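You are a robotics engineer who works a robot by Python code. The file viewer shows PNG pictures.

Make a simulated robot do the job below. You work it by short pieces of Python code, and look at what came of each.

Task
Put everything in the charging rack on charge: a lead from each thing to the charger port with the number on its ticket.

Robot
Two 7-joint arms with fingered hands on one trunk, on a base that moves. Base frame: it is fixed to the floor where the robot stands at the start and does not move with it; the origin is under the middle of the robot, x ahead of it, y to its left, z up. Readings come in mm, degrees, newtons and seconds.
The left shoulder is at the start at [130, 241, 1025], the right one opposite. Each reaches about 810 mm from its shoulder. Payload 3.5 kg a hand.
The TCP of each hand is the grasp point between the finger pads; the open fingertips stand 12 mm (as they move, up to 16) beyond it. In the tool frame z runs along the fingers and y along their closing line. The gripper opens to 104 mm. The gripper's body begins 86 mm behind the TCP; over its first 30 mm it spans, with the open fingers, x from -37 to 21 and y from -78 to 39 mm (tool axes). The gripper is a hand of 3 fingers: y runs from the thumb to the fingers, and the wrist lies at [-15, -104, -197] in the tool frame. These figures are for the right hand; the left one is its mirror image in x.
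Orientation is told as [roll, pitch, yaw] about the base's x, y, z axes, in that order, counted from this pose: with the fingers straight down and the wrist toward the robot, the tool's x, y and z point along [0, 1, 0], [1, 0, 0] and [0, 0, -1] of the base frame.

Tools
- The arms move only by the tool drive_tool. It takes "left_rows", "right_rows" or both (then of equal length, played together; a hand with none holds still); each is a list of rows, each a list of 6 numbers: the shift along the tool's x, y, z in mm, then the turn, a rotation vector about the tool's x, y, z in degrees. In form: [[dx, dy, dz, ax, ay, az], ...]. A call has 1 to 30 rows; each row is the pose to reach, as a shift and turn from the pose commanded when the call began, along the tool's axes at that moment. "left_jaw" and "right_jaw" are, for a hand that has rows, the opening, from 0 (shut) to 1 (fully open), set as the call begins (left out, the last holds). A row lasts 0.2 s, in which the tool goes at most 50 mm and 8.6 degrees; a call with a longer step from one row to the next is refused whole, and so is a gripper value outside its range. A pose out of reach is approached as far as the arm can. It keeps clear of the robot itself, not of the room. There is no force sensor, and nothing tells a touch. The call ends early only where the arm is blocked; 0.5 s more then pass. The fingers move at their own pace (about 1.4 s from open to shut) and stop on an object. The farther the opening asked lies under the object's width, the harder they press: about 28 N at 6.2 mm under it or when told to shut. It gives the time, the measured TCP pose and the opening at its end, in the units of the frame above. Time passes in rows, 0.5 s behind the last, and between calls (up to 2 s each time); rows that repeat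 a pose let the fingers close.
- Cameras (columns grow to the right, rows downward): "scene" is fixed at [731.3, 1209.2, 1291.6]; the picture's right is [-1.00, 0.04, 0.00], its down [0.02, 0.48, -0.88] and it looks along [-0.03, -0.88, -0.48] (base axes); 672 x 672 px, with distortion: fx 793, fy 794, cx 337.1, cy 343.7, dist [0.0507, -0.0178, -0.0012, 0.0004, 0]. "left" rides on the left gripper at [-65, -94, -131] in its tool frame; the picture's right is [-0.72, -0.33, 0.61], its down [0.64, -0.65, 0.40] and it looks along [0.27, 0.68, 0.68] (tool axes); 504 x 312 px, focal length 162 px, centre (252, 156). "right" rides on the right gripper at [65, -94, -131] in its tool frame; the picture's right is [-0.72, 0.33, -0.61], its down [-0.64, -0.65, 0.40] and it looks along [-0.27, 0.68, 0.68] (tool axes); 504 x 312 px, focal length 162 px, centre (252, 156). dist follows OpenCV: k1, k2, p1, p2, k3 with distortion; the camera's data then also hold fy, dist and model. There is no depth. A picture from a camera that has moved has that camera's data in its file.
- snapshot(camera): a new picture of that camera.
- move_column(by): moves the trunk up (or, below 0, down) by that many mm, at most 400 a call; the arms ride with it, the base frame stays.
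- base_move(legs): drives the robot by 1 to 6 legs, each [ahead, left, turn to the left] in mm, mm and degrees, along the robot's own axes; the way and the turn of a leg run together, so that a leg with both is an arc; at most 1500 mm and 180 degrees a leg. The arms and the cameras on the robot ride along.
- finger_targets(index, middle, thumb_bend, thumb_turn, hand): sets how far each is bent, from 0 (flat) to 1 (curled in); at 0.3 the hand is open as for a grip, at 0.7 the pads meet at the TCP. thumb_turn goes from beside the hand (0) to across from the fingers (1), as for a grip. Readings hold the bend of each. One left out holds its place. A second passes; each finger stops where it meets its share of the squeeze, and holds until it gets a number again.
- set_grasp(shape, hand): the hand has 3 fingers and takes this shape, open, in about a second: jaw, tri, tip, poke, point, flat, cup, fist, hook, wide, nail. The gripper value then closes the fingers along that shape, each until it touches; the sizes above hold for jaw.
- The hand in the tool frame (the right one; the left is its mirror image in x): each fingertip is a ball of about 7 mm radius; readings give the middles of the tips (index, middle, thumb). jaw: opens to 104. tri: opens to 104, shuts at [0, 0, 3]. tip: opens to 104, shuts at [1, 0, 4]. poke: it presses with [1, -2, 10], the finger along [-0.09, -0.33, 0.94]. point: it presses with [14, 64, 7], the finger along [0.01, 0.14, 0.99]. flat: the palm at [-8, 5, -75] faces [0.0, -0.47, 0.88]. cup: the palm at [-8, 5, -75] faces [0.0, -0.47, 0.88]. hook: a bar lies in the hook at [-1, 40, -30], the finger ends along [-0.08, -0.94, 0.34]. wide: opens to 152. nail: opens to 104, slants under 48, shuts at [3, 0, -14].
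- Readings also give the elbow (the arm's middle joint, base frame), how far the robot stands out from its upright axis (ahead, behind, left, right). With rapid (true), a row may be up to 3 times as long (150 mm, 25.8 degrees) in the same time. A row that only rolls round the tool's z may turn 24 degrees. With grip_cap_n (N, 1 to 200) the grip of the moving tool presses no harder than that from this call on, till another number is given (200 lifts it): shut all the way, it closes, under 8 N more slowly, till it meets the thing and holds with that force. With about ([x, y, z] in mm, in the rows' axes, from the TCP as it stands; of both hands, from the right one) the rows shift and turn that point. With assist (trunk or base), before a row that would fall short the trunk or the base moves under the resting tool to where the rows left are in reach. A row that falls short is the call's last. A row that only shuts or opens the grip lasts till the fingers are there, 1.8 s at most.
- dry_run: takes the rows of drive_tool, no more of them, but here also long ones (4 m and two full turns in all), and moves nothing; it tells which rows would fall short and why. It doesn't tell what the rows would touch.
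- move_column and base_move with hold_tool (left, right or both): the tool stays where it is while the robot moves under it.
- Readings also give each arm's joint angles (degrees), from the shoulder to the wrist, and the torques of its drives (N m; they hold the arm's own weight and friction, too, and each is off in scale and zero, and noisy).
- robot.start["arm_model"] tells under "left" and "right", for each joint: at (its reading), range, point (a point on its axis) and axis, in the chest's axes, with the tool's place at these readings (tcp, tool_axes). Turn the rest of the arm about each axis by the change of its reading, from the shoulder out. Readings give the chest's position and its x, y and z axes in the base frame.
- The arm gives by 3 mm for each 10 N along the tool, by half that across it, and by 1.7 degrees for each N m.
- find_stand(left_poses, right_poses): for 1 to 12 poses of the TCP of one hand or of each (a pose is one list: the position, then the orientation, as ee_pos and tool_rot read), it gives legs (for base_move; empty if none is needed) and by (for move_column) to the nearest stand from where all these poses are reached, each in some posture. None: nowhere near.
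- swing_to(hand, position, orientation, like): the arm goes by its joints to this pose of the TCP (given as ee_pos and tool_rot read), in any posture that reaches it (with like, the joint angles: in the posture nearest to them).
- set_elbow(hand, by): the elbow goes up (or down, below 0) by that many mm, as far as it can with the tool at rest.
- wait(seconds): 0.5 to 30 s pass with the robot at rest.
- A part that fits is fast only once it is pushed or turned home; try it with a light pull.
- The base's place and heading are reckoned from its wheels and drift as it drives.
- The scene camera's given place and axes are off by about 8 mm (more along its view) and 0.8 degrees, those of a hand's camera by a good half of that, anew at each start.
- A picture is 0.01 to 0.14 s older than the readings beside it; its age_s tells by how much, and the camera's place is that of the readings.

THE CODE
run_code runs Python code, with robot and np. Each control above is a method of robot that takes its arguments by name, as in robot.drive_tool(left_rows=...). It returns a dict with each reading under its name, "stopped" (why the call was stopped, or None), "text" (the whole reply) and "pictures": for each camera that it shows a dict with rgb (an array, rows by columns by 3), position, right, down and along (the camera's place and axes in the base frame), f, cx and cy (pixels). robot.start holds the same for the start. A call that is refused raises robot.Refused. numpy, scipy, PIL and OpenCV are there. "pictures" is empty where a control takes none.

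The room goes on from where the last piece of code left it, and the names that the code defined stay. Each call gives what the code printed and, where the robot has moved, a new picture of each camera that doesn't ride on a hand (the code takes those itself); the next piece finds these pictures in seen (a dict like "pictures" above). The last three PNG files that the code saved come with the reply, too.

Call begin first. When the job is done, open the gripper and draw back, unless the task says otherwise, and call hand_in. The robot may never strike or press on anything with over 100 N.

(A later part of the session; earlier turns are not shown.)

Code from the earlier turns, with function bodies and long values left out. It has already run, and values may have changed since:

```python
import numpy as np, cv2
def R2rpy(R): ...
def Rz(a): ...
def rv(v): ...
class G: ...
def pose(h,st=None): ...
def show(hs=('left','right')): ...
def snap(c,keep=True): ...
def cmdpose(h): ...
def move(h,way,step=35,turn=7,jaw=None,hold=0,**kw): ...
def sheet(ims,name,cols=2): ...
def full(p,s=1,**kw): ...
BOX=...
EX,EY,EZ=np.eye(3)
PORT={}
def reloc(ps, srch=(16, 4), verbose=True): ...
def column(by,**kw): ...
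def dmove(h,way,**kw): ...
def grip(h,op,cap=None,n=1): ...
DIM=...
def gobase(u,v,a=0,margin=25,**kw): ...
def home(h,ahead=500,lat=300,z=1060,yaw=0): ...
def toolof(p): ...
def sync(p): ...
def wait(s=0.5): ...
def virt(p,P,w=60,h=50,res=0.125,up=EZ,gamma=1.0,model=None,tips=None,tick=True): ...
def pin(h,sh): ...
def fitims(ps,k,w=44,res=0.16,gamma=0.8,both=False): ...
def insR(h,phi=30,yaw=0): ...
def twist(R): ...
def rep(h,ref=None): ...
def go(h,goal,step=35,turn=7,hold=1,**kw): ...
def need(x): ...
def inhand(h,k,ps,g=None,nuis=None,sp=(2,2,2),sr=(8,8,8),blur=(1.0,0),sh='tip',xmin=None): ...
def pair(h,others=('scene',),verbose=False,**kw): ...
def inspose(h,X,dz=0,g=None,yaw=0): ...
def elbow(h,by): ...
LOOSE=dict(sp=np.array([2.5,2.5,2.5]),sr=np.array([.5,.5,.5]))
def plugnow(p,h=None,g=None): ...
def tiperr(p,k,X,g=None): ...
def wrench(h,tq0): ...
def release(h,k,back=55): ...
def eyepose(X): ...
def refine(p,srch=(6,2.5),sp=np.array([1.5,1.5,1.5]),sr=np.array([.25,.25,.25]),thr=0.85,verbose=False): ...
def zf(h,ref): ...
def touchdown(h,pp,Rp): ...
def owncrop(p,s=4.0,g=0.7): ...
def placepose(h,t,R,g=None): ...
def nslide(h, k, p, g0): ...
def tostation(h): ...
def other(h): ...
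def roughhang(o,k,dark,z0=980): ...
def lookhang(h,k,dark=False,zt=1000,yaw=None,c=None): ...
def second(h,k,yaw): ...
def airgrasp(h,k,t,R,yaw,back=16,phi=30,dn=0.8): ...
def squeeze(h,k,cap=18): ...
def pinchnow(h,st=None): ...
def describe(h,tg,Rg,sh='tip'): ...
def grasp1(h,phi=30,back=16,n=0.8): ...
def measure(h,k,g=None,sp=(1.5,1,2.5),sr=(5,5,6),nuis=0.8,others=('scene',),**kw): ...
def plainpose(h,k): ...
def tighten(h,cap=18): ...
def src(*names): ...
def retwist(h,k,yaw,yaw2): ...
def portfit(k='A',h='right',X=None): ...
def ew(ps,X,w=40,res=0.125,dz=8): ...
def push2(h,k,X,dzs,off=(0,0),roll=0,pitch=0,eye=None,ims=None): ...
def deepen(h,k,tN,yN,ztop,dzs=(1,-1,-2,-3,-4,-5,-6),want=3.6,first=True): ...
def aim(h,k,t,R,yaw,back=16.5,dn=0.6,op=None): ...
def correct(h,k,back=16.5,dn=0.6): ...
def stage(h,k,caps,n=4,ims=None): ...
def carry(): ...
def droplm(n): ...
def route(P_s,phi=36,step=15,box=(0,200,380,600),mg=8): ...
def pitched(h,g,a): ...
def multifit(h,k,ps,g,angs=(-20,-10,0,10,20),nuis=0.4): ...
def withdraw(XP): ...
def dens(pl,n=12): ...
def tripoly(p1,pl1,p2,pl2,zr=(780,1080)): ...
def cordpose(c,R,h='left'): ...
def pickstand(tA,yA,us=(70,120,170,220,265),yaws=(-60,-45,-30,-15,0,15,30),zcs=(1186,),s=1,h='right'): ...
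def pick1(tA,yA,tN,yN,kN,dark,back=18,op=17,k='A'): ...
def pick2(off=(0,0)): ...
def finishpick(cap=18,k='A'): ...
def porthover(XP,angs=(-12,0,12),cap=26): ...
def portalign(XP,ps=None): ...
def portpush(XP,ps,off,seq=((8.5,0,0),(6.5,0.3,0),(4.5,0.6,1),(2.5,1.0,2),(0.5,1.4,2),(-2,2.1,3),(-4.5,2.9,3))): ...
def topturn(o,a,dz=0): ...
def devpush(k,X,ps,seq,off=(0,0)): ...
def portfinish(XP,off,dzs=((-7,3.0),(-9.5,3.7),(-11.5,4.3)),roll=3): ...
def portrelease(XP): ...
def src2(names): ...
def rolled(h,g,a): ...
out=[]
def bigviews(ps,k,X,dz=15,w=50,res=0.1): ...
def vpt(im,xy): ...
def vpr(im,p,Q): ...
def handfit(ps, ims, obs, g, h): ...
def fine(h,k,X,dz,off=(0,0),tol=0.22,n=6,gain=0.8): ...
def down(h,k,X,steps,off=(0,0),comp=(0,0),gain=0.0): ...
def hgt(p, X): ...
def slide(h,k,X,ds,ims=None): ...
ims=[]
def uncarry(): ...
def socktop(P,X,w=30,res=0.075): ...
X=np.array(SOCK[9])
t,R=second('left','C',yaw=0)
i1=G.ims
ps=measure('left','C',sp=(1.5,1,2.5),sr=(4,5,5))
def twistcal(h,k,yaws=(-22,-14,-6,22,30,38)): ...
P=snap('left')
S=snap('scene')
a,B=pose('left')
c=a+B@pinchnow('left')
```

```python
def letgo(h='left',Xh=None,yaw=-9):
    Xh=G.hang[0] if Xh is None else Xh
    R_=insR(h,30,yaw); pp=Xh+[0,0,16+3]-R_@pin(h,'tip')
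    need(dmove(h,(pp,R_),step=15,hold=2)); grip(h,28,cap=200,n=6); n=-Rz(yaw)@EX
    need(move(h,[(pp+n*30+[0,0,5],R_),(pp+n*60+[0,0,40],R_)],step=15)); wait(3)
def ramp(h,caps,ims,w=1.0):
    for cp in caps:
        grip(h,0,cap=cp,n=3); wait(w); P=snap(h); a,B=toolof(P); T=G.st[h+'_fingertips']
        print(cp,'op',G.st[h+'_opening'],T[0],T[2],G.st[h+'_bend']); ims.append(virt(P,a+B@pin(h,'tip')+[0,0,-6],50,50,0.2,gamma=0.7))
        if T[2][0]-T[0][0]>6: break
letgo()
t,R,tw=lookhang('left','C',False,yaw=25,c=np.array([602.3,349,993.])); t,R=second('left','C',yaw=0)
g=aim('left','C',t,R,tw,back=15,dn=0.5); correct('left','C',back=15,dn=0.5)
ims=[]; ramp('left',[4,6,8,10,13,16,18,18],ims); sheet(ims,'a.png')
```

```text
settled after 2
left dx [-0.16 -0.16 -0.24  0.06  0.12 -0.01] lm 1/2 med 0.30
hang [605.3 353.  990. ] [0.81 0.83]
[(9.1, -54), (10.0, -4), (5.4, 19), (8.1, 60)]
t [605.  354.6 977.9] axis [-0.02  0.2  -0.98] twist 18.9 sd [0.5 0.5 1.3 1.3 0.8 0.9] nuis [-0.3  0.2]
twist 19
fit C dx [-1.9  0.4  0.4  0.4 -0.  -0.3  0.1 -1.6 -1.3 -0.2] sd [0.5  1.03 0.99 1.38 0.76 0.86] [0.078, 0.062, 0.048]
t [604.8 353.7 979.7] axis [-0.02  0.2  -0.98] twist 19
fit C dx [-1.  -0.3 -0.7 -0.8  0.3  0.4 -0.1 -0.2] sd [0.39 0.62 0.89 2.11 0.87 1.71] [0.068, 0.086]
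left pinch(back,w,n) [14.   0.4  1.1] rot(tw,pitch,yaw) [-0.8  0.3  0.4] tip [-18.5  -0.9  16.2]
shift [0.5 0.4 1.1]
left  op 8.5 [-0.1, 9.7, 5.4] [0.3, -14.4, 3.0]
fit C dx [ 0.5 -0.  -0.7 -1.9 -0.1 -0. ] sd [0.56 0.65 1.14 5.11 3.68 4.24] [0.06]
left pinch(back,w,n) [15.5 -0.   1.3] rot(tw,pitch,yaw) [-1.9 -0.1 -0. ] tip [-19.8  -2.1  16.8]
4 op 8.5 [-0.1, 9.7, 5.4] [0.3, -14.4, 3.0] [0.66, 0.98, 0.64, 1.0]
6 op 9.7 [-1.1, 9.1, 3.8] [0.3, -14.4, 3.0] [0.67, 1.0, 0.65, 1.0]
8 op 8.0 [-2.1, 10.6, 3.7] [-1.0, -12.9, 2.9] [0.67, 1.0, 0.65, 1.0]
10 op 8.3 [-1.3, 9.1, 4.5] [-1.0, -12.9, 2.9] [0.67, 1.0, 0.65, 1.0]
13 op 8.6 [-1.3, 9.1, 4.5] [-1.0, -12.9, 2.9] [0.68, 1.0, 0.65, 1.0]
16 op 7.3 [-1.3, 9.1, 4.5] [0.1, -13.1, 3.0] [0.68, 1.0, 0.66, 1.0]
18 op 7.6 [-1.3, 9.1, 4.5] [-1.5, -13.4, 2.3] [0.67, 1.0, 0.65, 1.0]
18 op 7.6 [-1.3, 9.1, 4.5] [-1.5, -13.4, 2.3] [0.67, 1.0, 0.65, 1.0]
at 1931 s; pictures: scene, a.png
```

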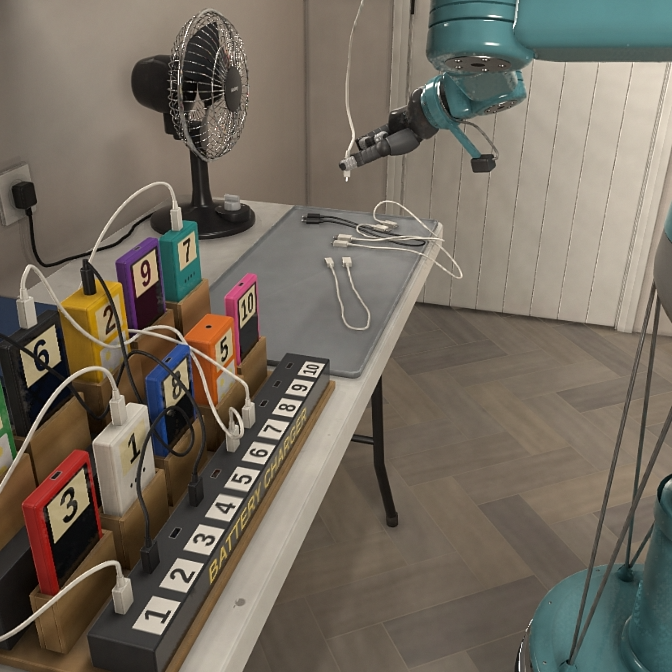

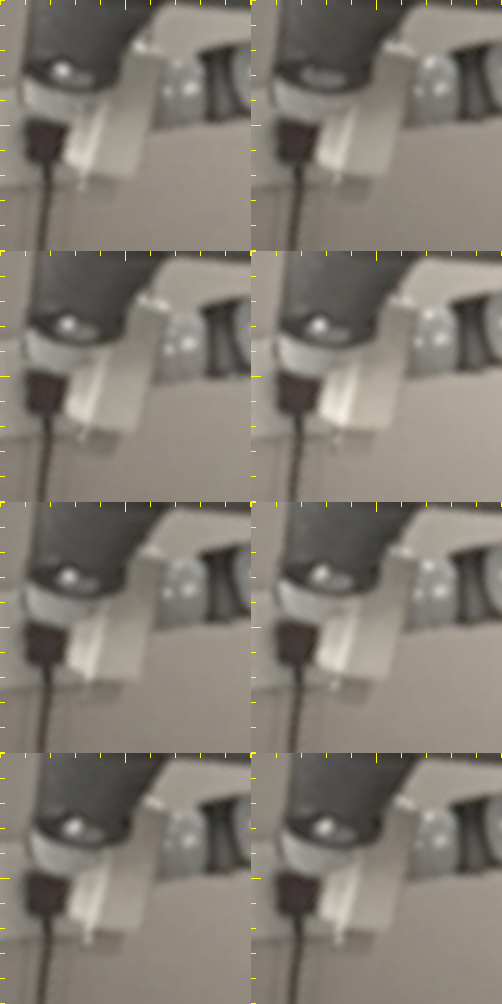

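```python
plainpose('left','C'); G.ims=[]
ps=measure('left','C',sp=(1.5,1,2.5),sr=(4,5,5)); i1=G.ims
def twistcal(h,k,yaws=(-20,-12,-4,20,28,36)):
    t_,R_=pose(h); tg,Rg=G.g[h]; Xc=t_+R_@tg; out=[]; ims=[]
    for y in yaws:
        need(dmove(h,inspose(h,Xc,0,yaw=y),step=15,turn=8,hold=2)); S=snap('scene'); a,B=pose(h); c=a+B@tg; Rp=B@Rg
        d=c-S['position']; az=np.degrees(np.arctan2(d[0],-d[1])); ya=(twist(Rp)+90)%180-90
        im=virt(S,c+[0,0,2.5],30,24,0.1,tick=False); A=np.asarray(im.convert('L'),float); ims.append(im)
        out.append((ya-az,A))
    need(dmove(h,inspose(h,Xc,0,yaw=8),step=15,turn=8,hold=2))
    return out,ims
out,ims=twistcal('left','C'); print([round(o[0],1) for o in out]); sheet(i1+ims,'a.png'); rep('left')
```

```text
fit C dx [-0.2 -0.4  1.  -0.1  2.2  0.7 -0.3 -0.5] sd [0.5  0.73 0.87 3.61 2.26 3.1 ] [0.048, 0.14]
left pinch(back,w,n) [15.3  0.9 -0.4] rot(tw,pitch,yaw) [-2.1  2.1  0.6] tip [-20.   -2.3  16.1]
[np.float64(-35.8), np.float64(-27.8), np.float64(-19.9), np.float64(4.6), np.float64(12.0), np.float64(20.3)]
left  op 7.4 [-3.5, 9.2, 3.7] [-4.5, -11.6, 3.0]
at 1940 s; pictures: scene, a.png
```

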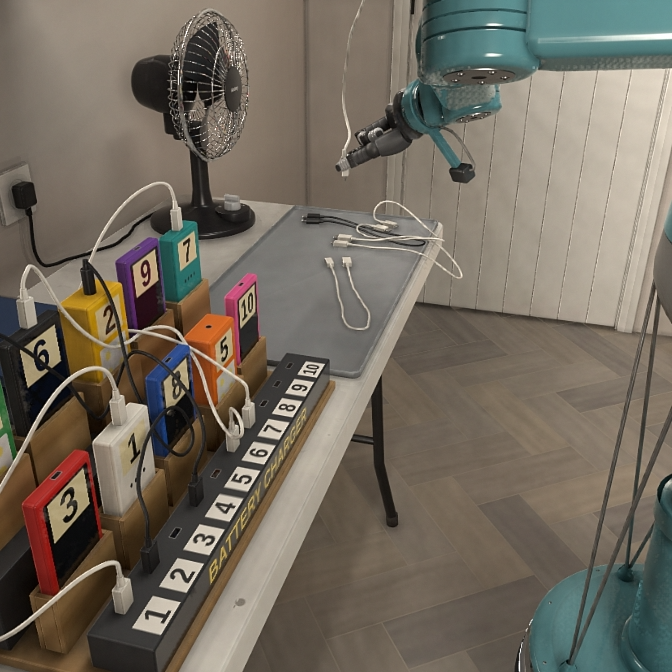

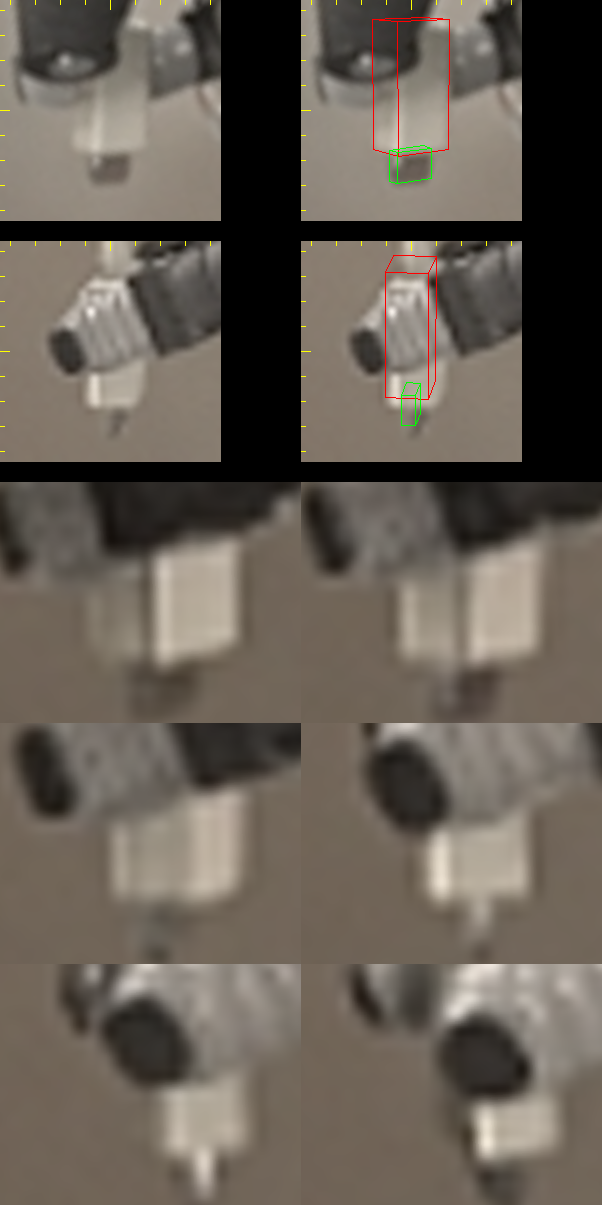

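```python
def twisted(g,a):
    # turn the plug model by a degrees of world yaw (plug axis points down)
    return g[0],g[1]@rv(np.array([-a,0,0.]))
a_,B_=pose('left'); print(twist(B_@G.g['left'][1])); g1=twisted(G.g['left'],-11); print(twist(B_@g1[1]))
G.ims=[]; G.g['left']=g1; ps=pair('left'); multifit('left','C',ps,g1,angs=(-8,0,8),nuis=0.8); rep('left')
sheet(fitims(ps,'C',both=True,res=0.12),'a.png')
```

```text
7.8485916904195765
-3.1513876491619572
[8.0, 9.2, 13.0]
left pinch(back,w,n) [16.8  1.6 -2.6] rot(tw,pitch,yaw) [ 9.  -2.1  2. ] tip [-23.1  -2.1  13.6]
left  op 7.4 [-3.5, 9.2, 3.7] [-4.5, -11.6, 3.0]
at 1940 s; pictures: a.png
```

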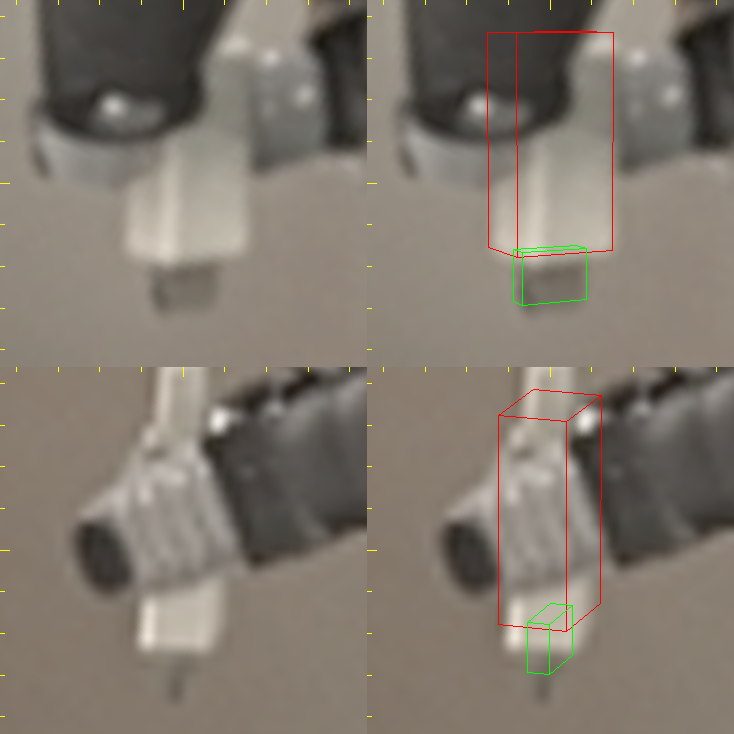

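```python
g1=twisted(G.g['left'],+5); G.g['left']=(g1[0]+g1[1][:,0]*1.0,g1[1])
ims=[]; ramp('left',[16,16,16],ims,w=3)
ps=pair('left'); print(ps[0].get('nlm'))
G.g['left']=inhand('left','C',ps,None,nuis=[0,2.0],sp=(2,1,2.5),sr=(2,5,5),blur=(2,1,0)); sheet(ims+fitims(ps,'C',both=True,res=0.176),'a.png')
```

```text
16 op 6.7 [-4.5, 8.9, 4.6] [-2.9, -12.2, 3.3] [0.67, 1.0, 0.66, 1.0]
16 op 6.7 [-4.5, 8.9, 4.6] [-4.0, -11.3, 3.1] [0.67, 1.0, 0.66, 1.0]
16 op 6.7 [-4.5, 8.9, 4.6] [-4.0, -11.3, 3.1] [0.67, 1.0, 0.66, 1.0]
0
fit C dx [ 0.1 -0.1  0.  -0.3  0.   0.3 -0.3 -1.2] sd [0.57 0.76 1.29 1.94 1.45 3.19] [0.04, 0.093]
left pinch(back,w,n) [17.9  2.  -2.5] rot(tw,pitch,yaw) [ 3.7 -2.2  2.2] tip [-24.1  -2.1  14.1]
at 1952 s; pictures: scene, a.png
```

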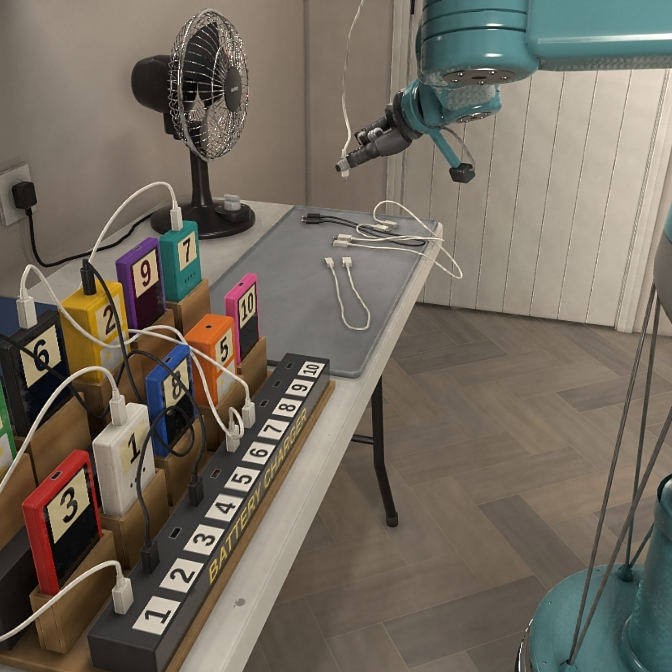

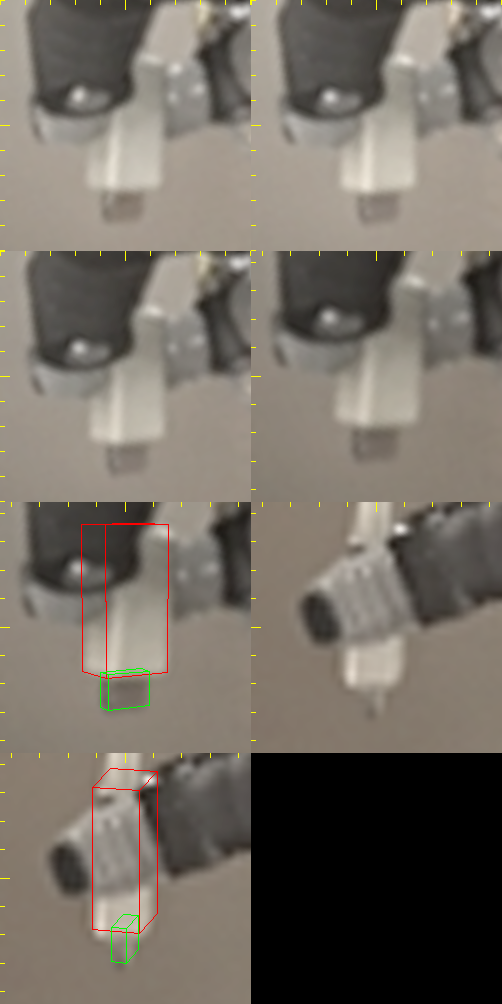

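```python
G.g['left']=twisted(G.g['left'],+5)
carry()
need(gobase(70,495,0)); column(-45,hold_tool='both'); reloc([snap('left'),snap('right')])
need(go('right',((640,X[1]-280,1150),insR('right',38,0))))
need(go('left',inspose('left',X,60),hold=2)); show(); rep('left')
if G.st['left_joint angles'][5]>-25: elbow('left',-45)
need(move('left',inspose('left',X,26),step=10,hold=2))
ps=pair('left'); multifit('left','C',ps,G.g['left'],angs=(-6,0,6),nuis=0.6); print(*[x.round(1) for x in tiperr(ps[0],'C',X)]); rep('left')
V=bigviews(ps,'C',X,dz=28,w=66,res=0.13); sheet(V,'a.png')
```

```text
left  op 7.5 [-3.9, 7.8, 3.7] [-2.7, -13.9, 3.2]
right  op 7.3 [1.1, 10.1, 4.1] [0.8, -11.3, 3.4]
left dx [-0.96 -0.09 -1.37  0.01  0.1   0.43] lm 12/14 med 0.16
right dx [-0.22 -1.43  0.38  0.1  -0.01 -0.19] lm 7/7 med 0.08
left [ 752.3  665.  1056.5] rpy [ 62.1   2.3 -91. ] open 7.5 q [115, 46, -117, 94, 83, -9, -55]
right [ 640.1  388.7 1147.7] rpy [-51.8   0.   90.2] open 7.3 q [72, 31, -34, 114, 61, -79, -48]
base [ 73.8 494.3  -0.4] chest [ 128.  495. 1183.] t 1978.1
left  op 7.5 [-3.9, 7.8, 3.7] [-3.2, -12.6, 3.7]
[12.9, 12.8, 13.4]
left pinch(back,w,n) [17.   1.8 -3.2] rot(tw,pitch,yaw) [-0.4  2.8  3.7] tip [-22.9  -2.3  14.9]
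[ 0.3  0.6 19.6] [-1.3 -4.5 -0.8]
left  op 7.5 [-3.9, 7.8, 3.7] [-3.2, -12.6, 3.7]
at 1981 s; pictures: scene, a.png
```

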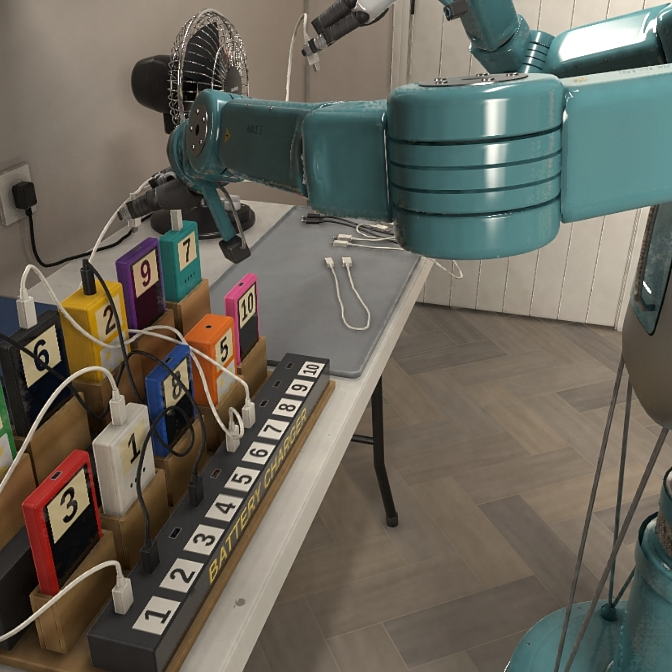

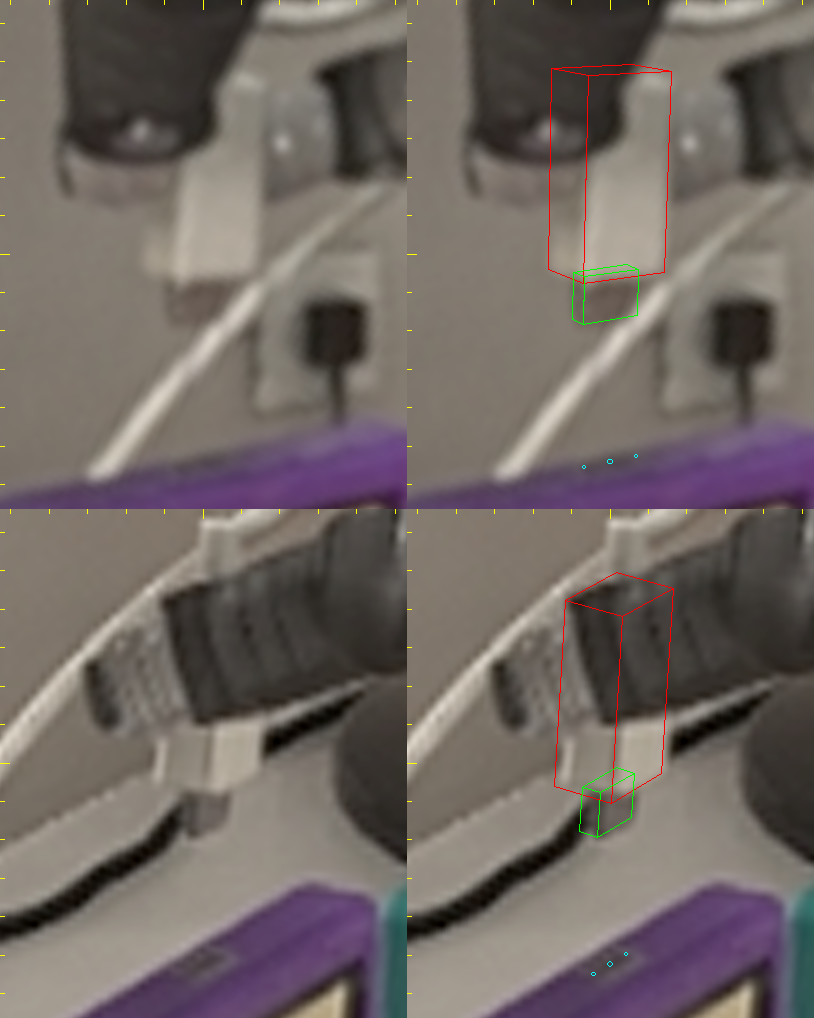

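```python
sync(ps[0]); need(move('left',inspose('left',X,18),step=5,turn=3,hold=2))
p=fine('left','C',X,13,gain=0.7,tol=0.3,n=4)
ps=pair('left'); print(*[x.round(1) for x in tiperr(ps[0],'C',X)]); rep('left')
V=bigviews(ps,'C',X,dz=19,w=56,res=0.11); sheet(V,'a.png')
```

```text
[ 0.27 -0.36  5.17] [0.19 0.15 1.23] [ 0.12  0.11 -0.2 ] 
[-0.   0.2  6.6] [-0.1  0.1 -0.5]
left  op 7.5 [-3.9, 7.8, 3.7] [-3.2, -12.6, 3.7]
at 1983 s; pictures: scene, a.png
```

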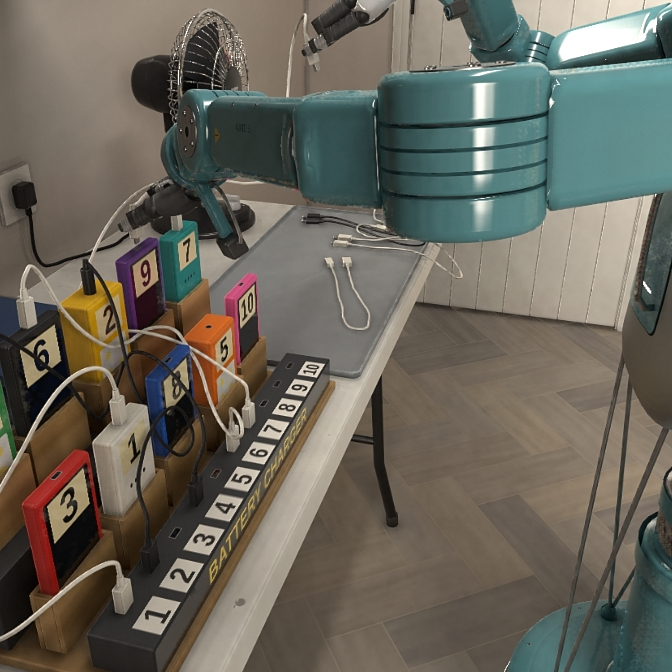

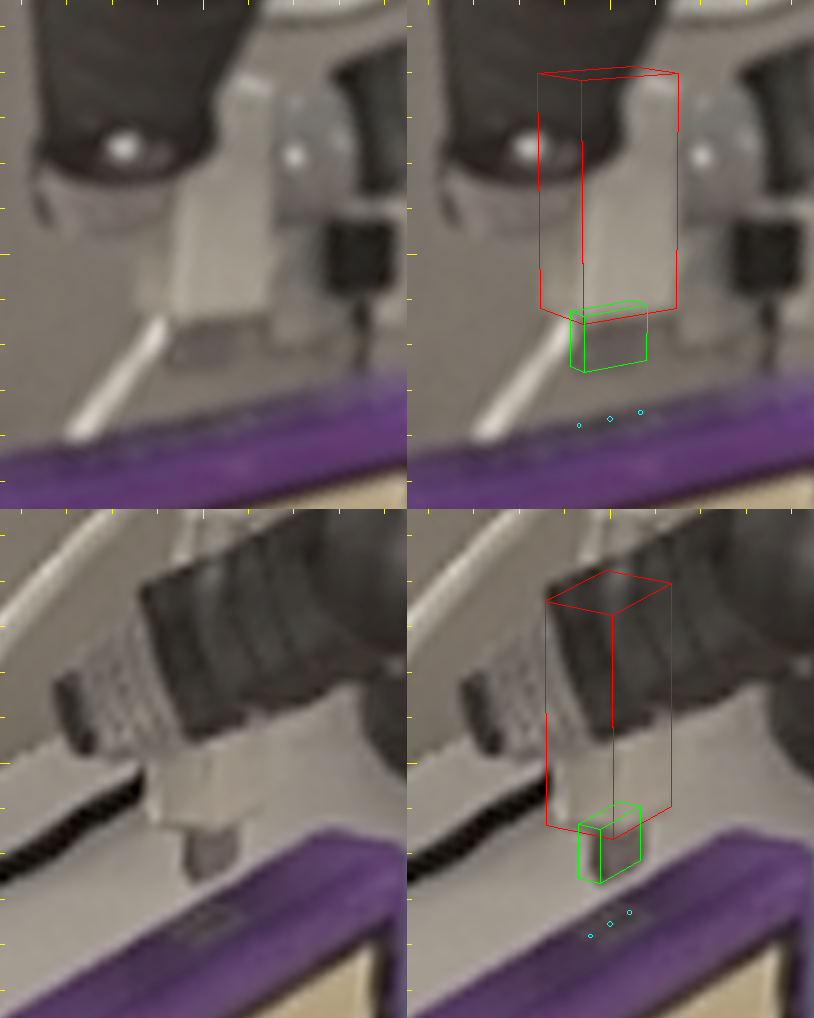

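```python
off=(0.6,-0.2)
p=fine('left','C',X,7.8,off=off,gain=0.6,tol=0.27,n=6); G.tq0=np.array(G.st['left_joint torques']); ims=ew([p,snap('scene')],X,dz=10)
p=slide('left','C',X,[(0,0,-1.4),(0,0,-1.4),(0.1,0.1,-1.4)],ims)
p=slide('left','C',X,[(0.1,0.1,-1.5)],ims)
sheet(ims,'a.png')
```

```text
[-0.48  0.31  4.99] [-0.4   0.35  2.53] [-0.28  0.24  0.98] [0.36 0.29 0.01] [0.26 0.58 0.17] [0.32 0.65 0.16] [-0.35  0.09  0.4 ] 
(0, 0, -1.4) is 7.53 pic 6.6 xy [ 0.46 -0.37] F [ 0.1 -0.4  0.6] [-3.2, -12.6, 3.7]
(0, 0, -1.4) is 6.92 pic 6.2 xy [0.03 0.31] F [ 1.3 -0.9  0.7] [-3.2, -12.6, 3.7]
(0.1, 0.1, -1.4) is 5.59 pic 5.5 xy [-0.08 -0.07] F [ 0.3 -0.5  2.2] [-1.9, -13.2, 2.4]
(0.1, 0.1, -1.5) is 5.07 pic 5.2 xy [-0.21 -0.38] F [ 0.5 -0.9  2.6] [-1.9, -13.2, 2.4]
at 1990 s; pictures: scene, a.png
```

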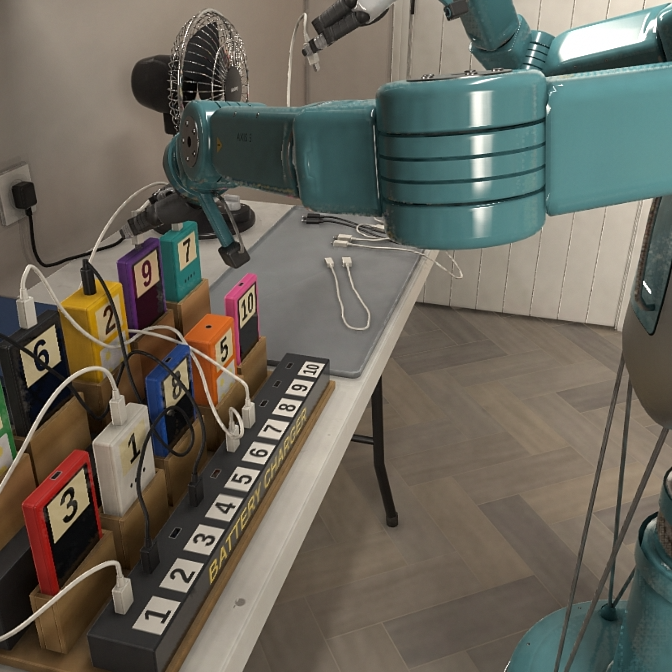

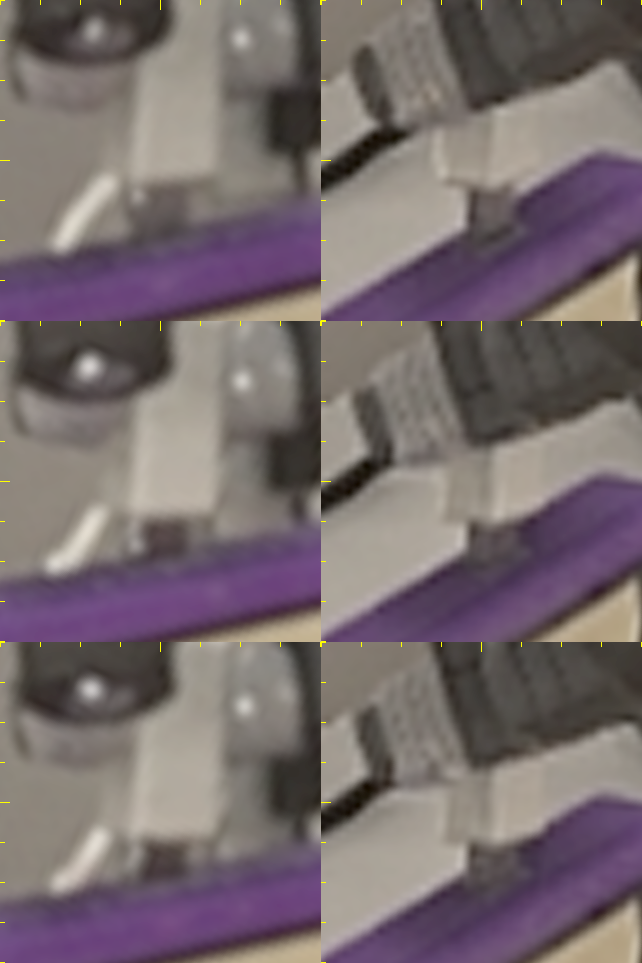

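```python
def wiggle(h,k,X,angs,ims=None,ax=EZ,stop=4.2):
    c0,R0_=cmdpose(h); piv=c0+R0_@(G.g[h][0]+G.g[h][1][:,0]*DIM[k]['Ls'])
    for a in angs:
        A=rv(np.array(ax,float)*a); move(h,(piv+A@(c0-piv),A@R0_),step=2,turn=2,hold=1); p=snap(h); refine(p,**LOOSE); t,R=plugnow(p); e,r=tiperr(p,k,X); z=hgt(p,X)
        print(a,'is %.2f'%(t[2]-X[2]),'pic',z,'xy',e[:2].round(2),'rot',r.round(1),'F',wrench(h,G.tq0).round(1),G.st[h+'_fingertips'][2])
        if ims is not None: ims+=ew([p,snap('scene')],X,dz=10)
        if z<stop: break
    return p
ims=[]; p=wiggle('left','C',X,[5,10,-5,-10],ims); sheet(ims,'a.png')
```

```text
5 is 3.91 pic 5.0 xy [ 0.07 -0.34] rot [-0.1  0.3  5. ] F [ 2.1 -0.4  1.8] [-1.9, -13.2, 2.4]
10 is 3.30 pic 4.2 xy [ 0.64 -0.97] rot [-0.1  0.2  9.6] F [ 3.6 -1.3  1.4] [-1.9, -13.2, 2.4]
-5 is 3.28 pic 4.3 xy [0.53 0.81] rot [-0.1  0.  -5.2] F [ 1.9 -0.4  2.1] [-1.9, -13.2, 2.4]
-10 is 3.21 pic 4.1 xy [0.67 0.36] rot [-0.3 -0.2 -9.8] F [2.9 0.1 0.2] [-1.9, -13.2, 2.4]
at 1994 s; pictures: scene, a.png
```

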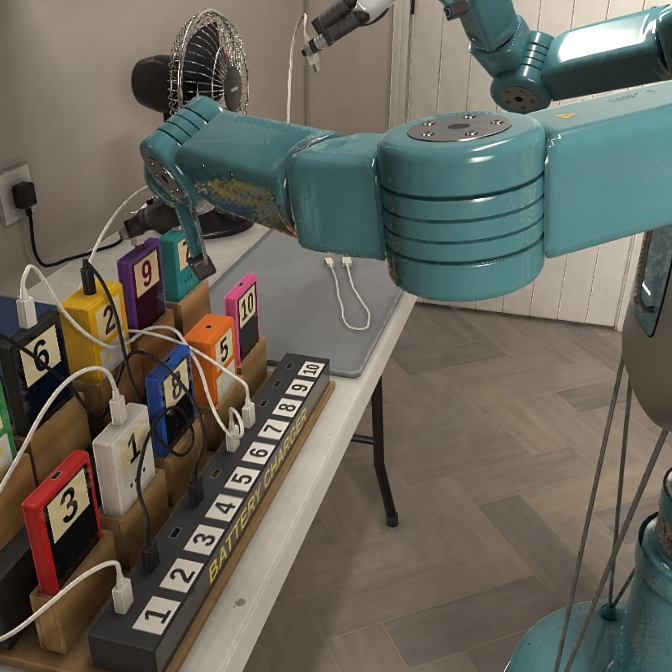

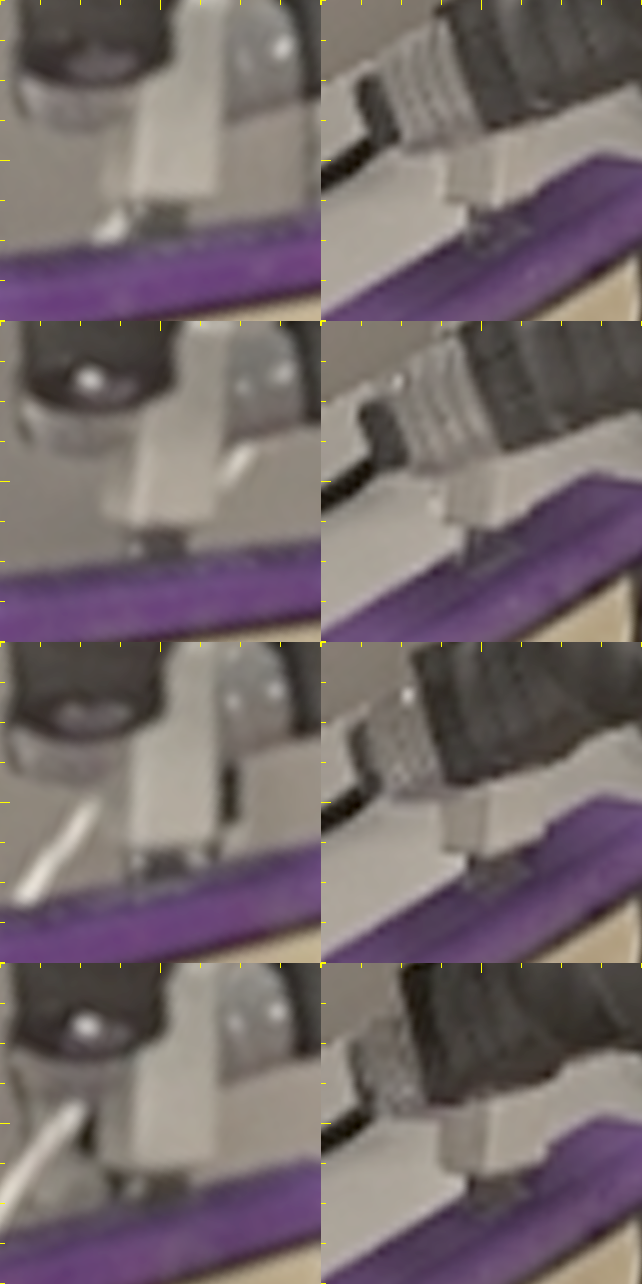

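```python
ims=[]; p=wiggle('left','C',X,[7,14],stop=0)
p=slide('left','C',X,[(0.1,0.2,-1.5),(0.1,0.2,-1.5)],ims)
p=slide('left','C',X,[(0.2,0.2,-1.5),(0.2,0.2,-1.5)],ims)
sheet(ims,'a.png')
```

```text
7 is 2.78 pic 4.0 xy [-0.11 -0.26] rot [-0.1  0.2 -3.4] F [0.  1.2 2.1] [-1.9, -13.2, 2.4]
14 is 2.28 pic 3.6 xy [-0.03 -1.5 ] rot [0.1 0.4 3.6] F [ 1.5 -0.5  0.5] [-0.2, -13.3, 3.0]
(0.1, 0.2, -1.5) is 1.70 pic 3.3 xy [ 0.47 -1.66] F [ 1.7 -0.7  2.3] [-0.2, -13.3, 3.0]
(0.1, 0.2, -1.5) is 1.35 pic 3.4 xy [ 0.73 -1.2 ] F [ 0.3 -0.8  4.2] [-0.2, -13.3, 3.0]
(0.2, 0.2, -1.5) is 1.25 pic 3.6 xy [-0.22 -1.15] F [ 1.  -1.1  5.1] [-1.2, -12.2, 3.0]
(0.2, 0.2, -1.5) is 0.74 pic 3.5 xy [ 0.39 -1.22] F [ 0.3 -0.8  6.5] [-0.2, -12.3, 1.9]
at 2000 s; pictures: scene, a.png
```

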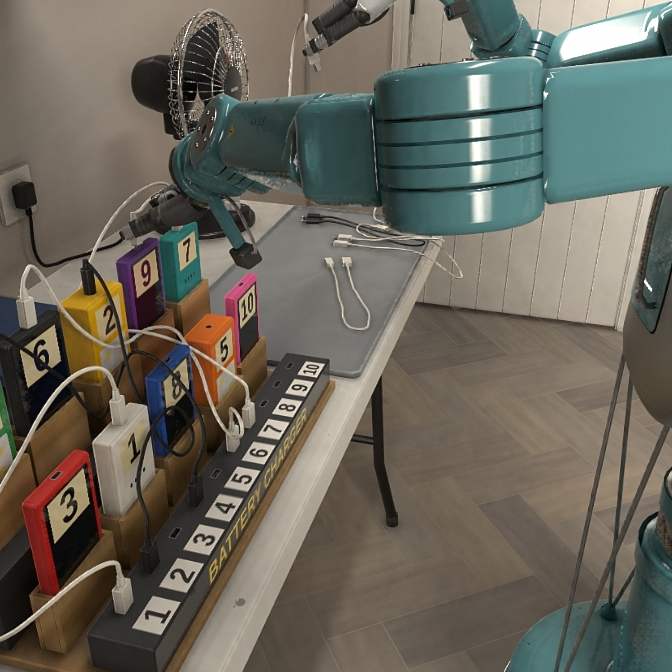

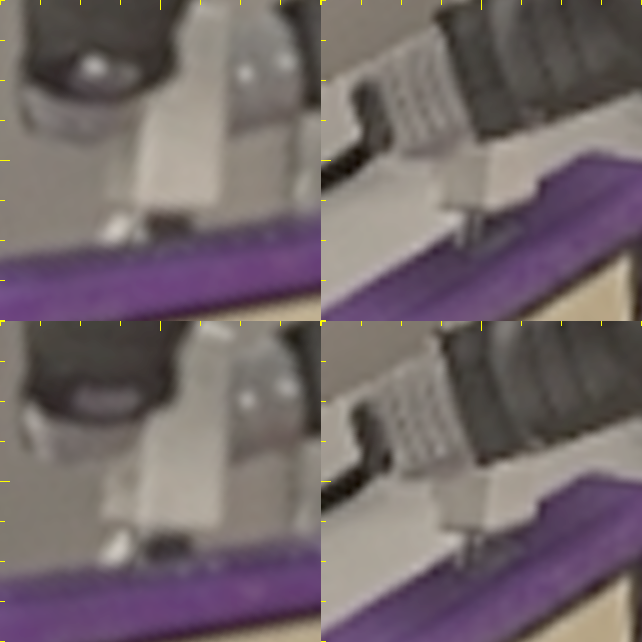

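```python
ims=[]; grip('left',0,cap=22,n=3)
p=slide('left','C',X,[(0.1,1.0,-1.0),(0.1,0.5,-1.5)],ims)
if hgt(p,X)>2: p=slide('left','C',X,[(0.1,0.4,-1.5),(0.1,0.4,-1.5)],ims)
sheet(ims,'a.png')
```

```text
(0.1, 1.0, -1.0) is 0.10 pic 3.7 xy [ 0.48 -1.12] F [-0.3 -0.7  6.8] [-0.2, -12.3, 1.9]
(0.1, 0.5, -1.5) is -0.21 pic 3.7 xy [ 0.78 -0.98] F [ 0.6 -1.8  7.6] [-0.2, -12.3, 1.9]
(0.1, 0.4, -1.5) is -0.53 pic 3.7 xy [ 1.02 -0.95] F [ 0.8 -2.1  8.6] [0.6, -11.8, 2.2]
(0.1, 0.4, -1.5) is -1.07 pic 3.7 xy [ 1.13 -0.48] F [-0.5 -2.2 11.3] [0.6, -11.8, 2.2]
at 2003 s; pictures: scene, a.png
```

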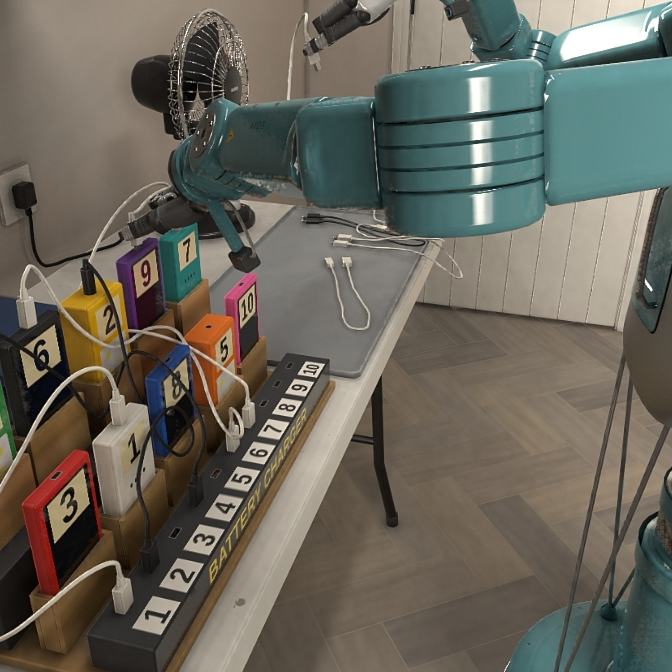

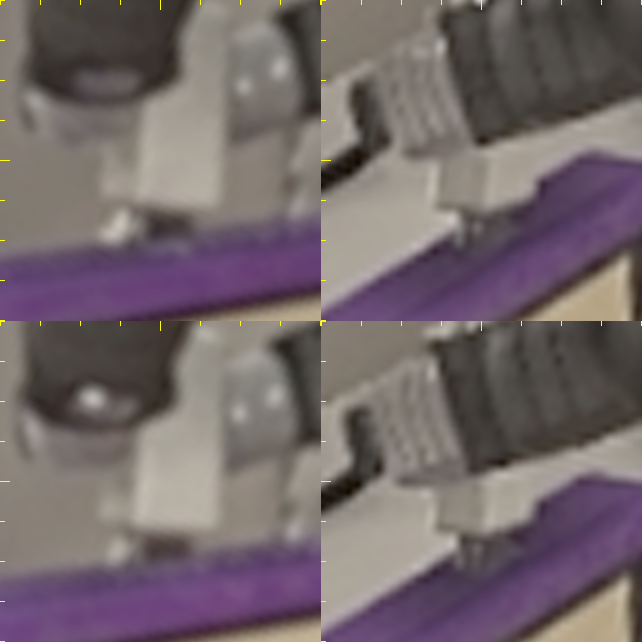

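```python
ims=[]; p=wiggle('left','C',X,[-3,-6,-9],ims,ax=EX,stop=1.5); sheet(ims,'a.png')
```

```text
-3 is -1.26 pic 2.7 xy [ 0.36 -0.44] rot [-3.4 -0.6  3.3] F [ 0.4 -2.1  9.2] [0.1, -11.6, 1.6]
-6 is -3.15 pic 1.1 xy [0.25 0.07] rot [-6.3 -0.3  3.5] F [ 1.6 -2.   7. ] [-1.5, -11.8, 1.8]
at 2005 s; pictures: scene, a.png
```

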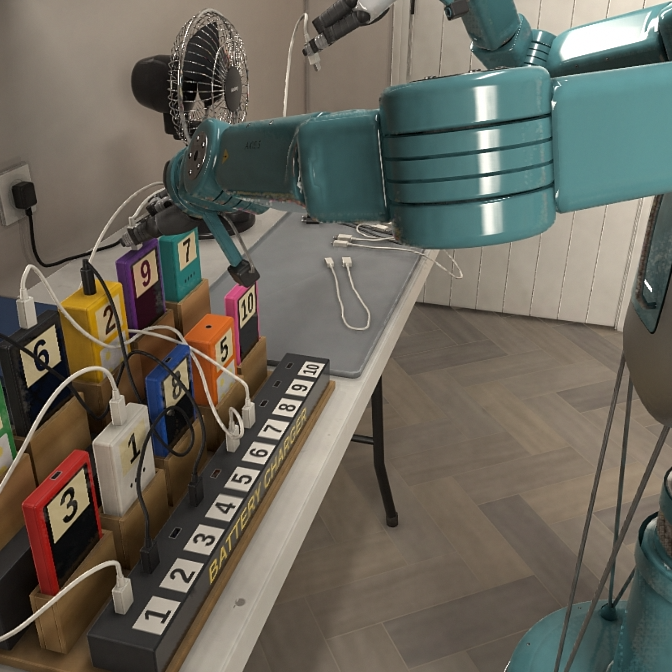

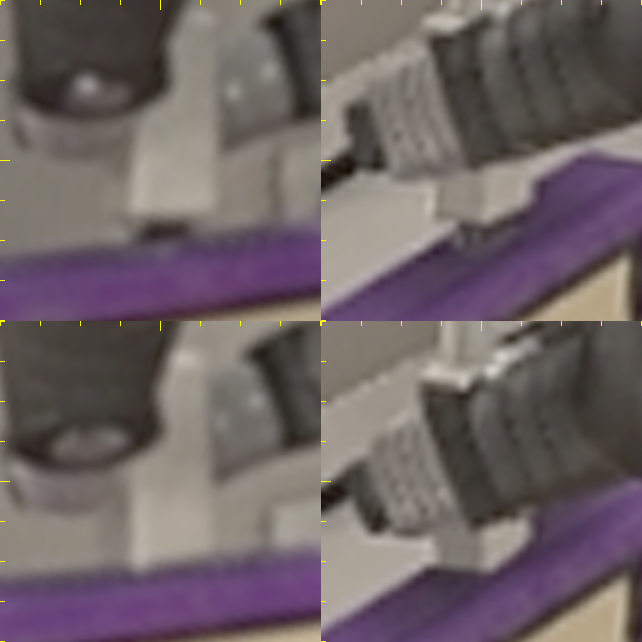

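```python
ims=[]
p=slide('left','C',X,[(0,0,-2.0)],ims)
p=slide('left','C',X,[(-0.5,-1.2,5),(-0.3,-0.8,4),(0,-0.3,2.5),(0,0,2.0)],ims)
sheet(ims,'a.png')
```

```text
(0, 0, -2.0) is -3.75 pic 1.1 xy [ 0.56 -0.18] F [ 0.4 -1.9  9.4] [-0.5, -11.3, 1.8]
(-0.5, -1.2, 5) is -2.80 pic 1.1 xy [ 0.24 -0.17] F [-1.8 -0.3  5.2] [-2.1, -11.8, 2.1]
(-0.3, -0.8, 4) is -2.32 pic 1.1 xy [ 0.2  -0.31] F [-1.2 -0.   1.6] [-2.1, -11.8, 2.1]
(0, -0.3, 2.5) is -1.70 pic 1.1 xy [ 0.34 -0.81] F [-0.1 -0.4 -1.8] [-2.1, -11.8, 2.1]
(0, 0, 2.0) is -2.04 pic 2.9 xy [ 1.57 -1.33] F [-1.8  0.4 -1. ] [-2.1, -11.8, 2.1]
at 2011 s; pictures: scene, a.png
```

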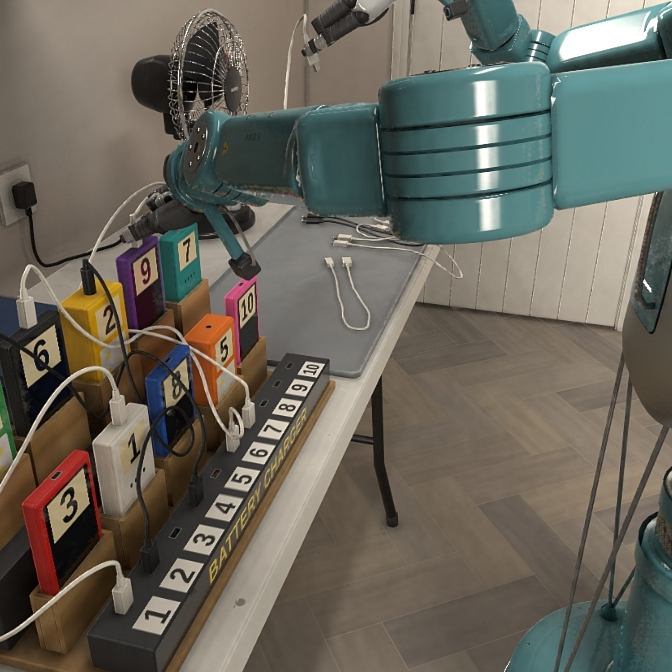

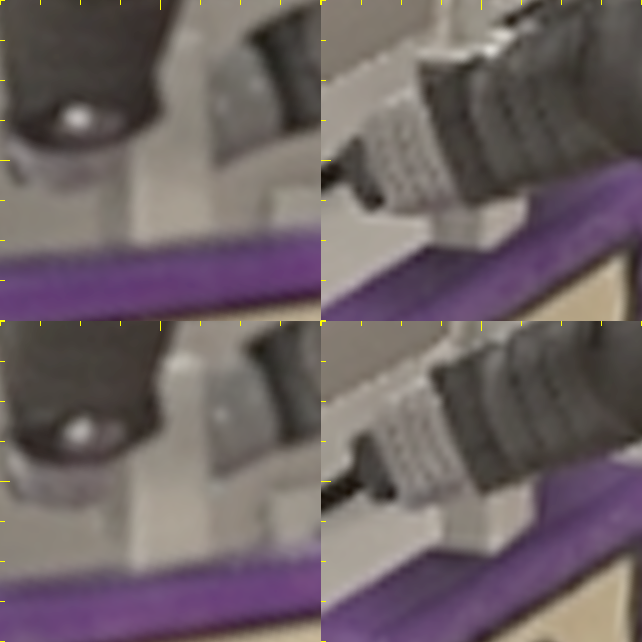

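```python
ims=[]
p=slide('left','C',X,[(0,0.2,-3),(0.1,0.3,-3),(0.3,0.7,-4)],ims)
p=slide('left','C',X,[(-0.3,-0.7,4.5)])
pb=release('left','C'); S=snap('scene'); ims+=ew([pb,S],X,dz=10)
droplm(9); BOX['plug9']=((740,650,970),(775,685,1050))
c,Rc=cmdpose('left'); need(move('left',(c+[-70,10,60],Rc),step=20)); grip('left',8,cap=200,n=2)
need(go('left',home('left',z=1180,ahead=450,lat=330)))
sheet(ims,'a.png')
```

```text
(0, 0.2, -3) is -1.74 pic 1.1 xy [ 0.6  -0.86] F [-0.8 -0.  -1.1] [-2.1, -11.8, 2.1]
(0.1, 0.3, -3) is -2.64 pic 1.1 xy [-0.43 -0.63] F [ 1.5 -1.5  1.2] [-0.9, -12.3, 2.4]
(0.3, 0.7, -4) is -3.64 pic 1.1 xy [-0.35 -0.78] F [-1.5 -0.8  6.3] [0.3, -12.2, 1.7]
(-0.3, -0.7, 4.5) is -3.01 pic 1.1 xy [ 0.06 -0.88] F [-2.  -0.5  2. ] [0.3, -12.2, 1.7]
at 2028 s; pictures: scene, a.png
```

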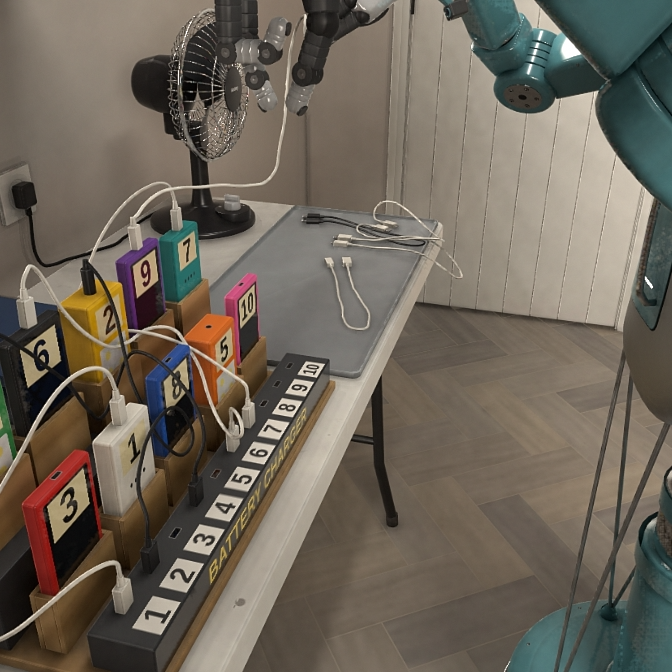

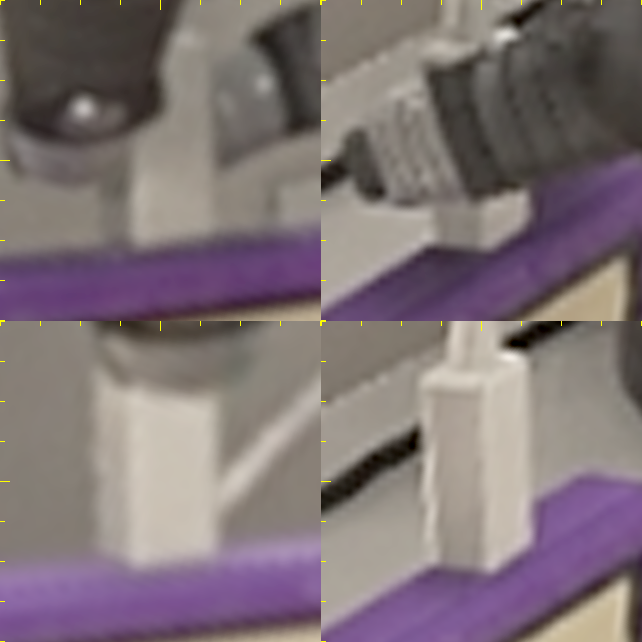

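```python
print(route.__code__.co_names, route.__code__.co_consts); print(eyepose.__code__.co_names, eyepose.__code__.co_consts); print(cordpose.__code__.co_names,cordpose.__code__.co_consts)
XP=np.array(PORT[9],float); print(XP)
need(gobase(55,545,0,hold_tool='right')); reloc([snap('left'),snap('right')])
pe,Re=eyepose(XP); print(pe.round(),R2rpy(Re).round()); need(go('left',(pe+[-20,190,110],Re),margin=20)); show(); rep('right')
Lp=snap('left'); refine(Lp,**LOOSE); full(Lp,2).save('a.png')
```

```text
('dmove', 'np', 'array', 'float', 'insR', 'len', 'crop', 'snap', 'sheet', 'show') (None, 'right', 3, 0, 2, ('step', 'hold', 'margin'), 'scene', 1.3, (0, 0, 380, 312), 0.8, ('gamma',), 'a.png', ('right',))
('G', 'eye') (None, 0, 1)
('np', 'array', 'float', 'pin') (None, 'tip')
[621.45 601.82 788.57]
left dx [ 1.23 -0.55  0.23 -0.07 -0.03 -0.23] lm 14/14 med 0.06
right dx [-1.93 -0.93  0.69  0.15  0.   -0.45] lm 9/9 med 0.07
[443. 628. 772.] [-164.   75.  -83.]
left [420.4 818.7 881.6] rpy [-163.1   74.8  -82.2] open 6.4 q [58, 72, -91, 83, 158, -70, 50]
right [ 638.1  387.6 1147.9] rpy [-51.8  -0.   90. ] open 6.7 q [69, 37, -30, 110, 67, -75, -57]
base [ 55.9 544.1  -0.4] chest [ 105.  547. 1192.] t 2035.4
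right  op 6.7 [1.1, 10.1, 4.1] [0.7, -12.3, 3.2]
at 2035 s; pictures: scene, a.png
```

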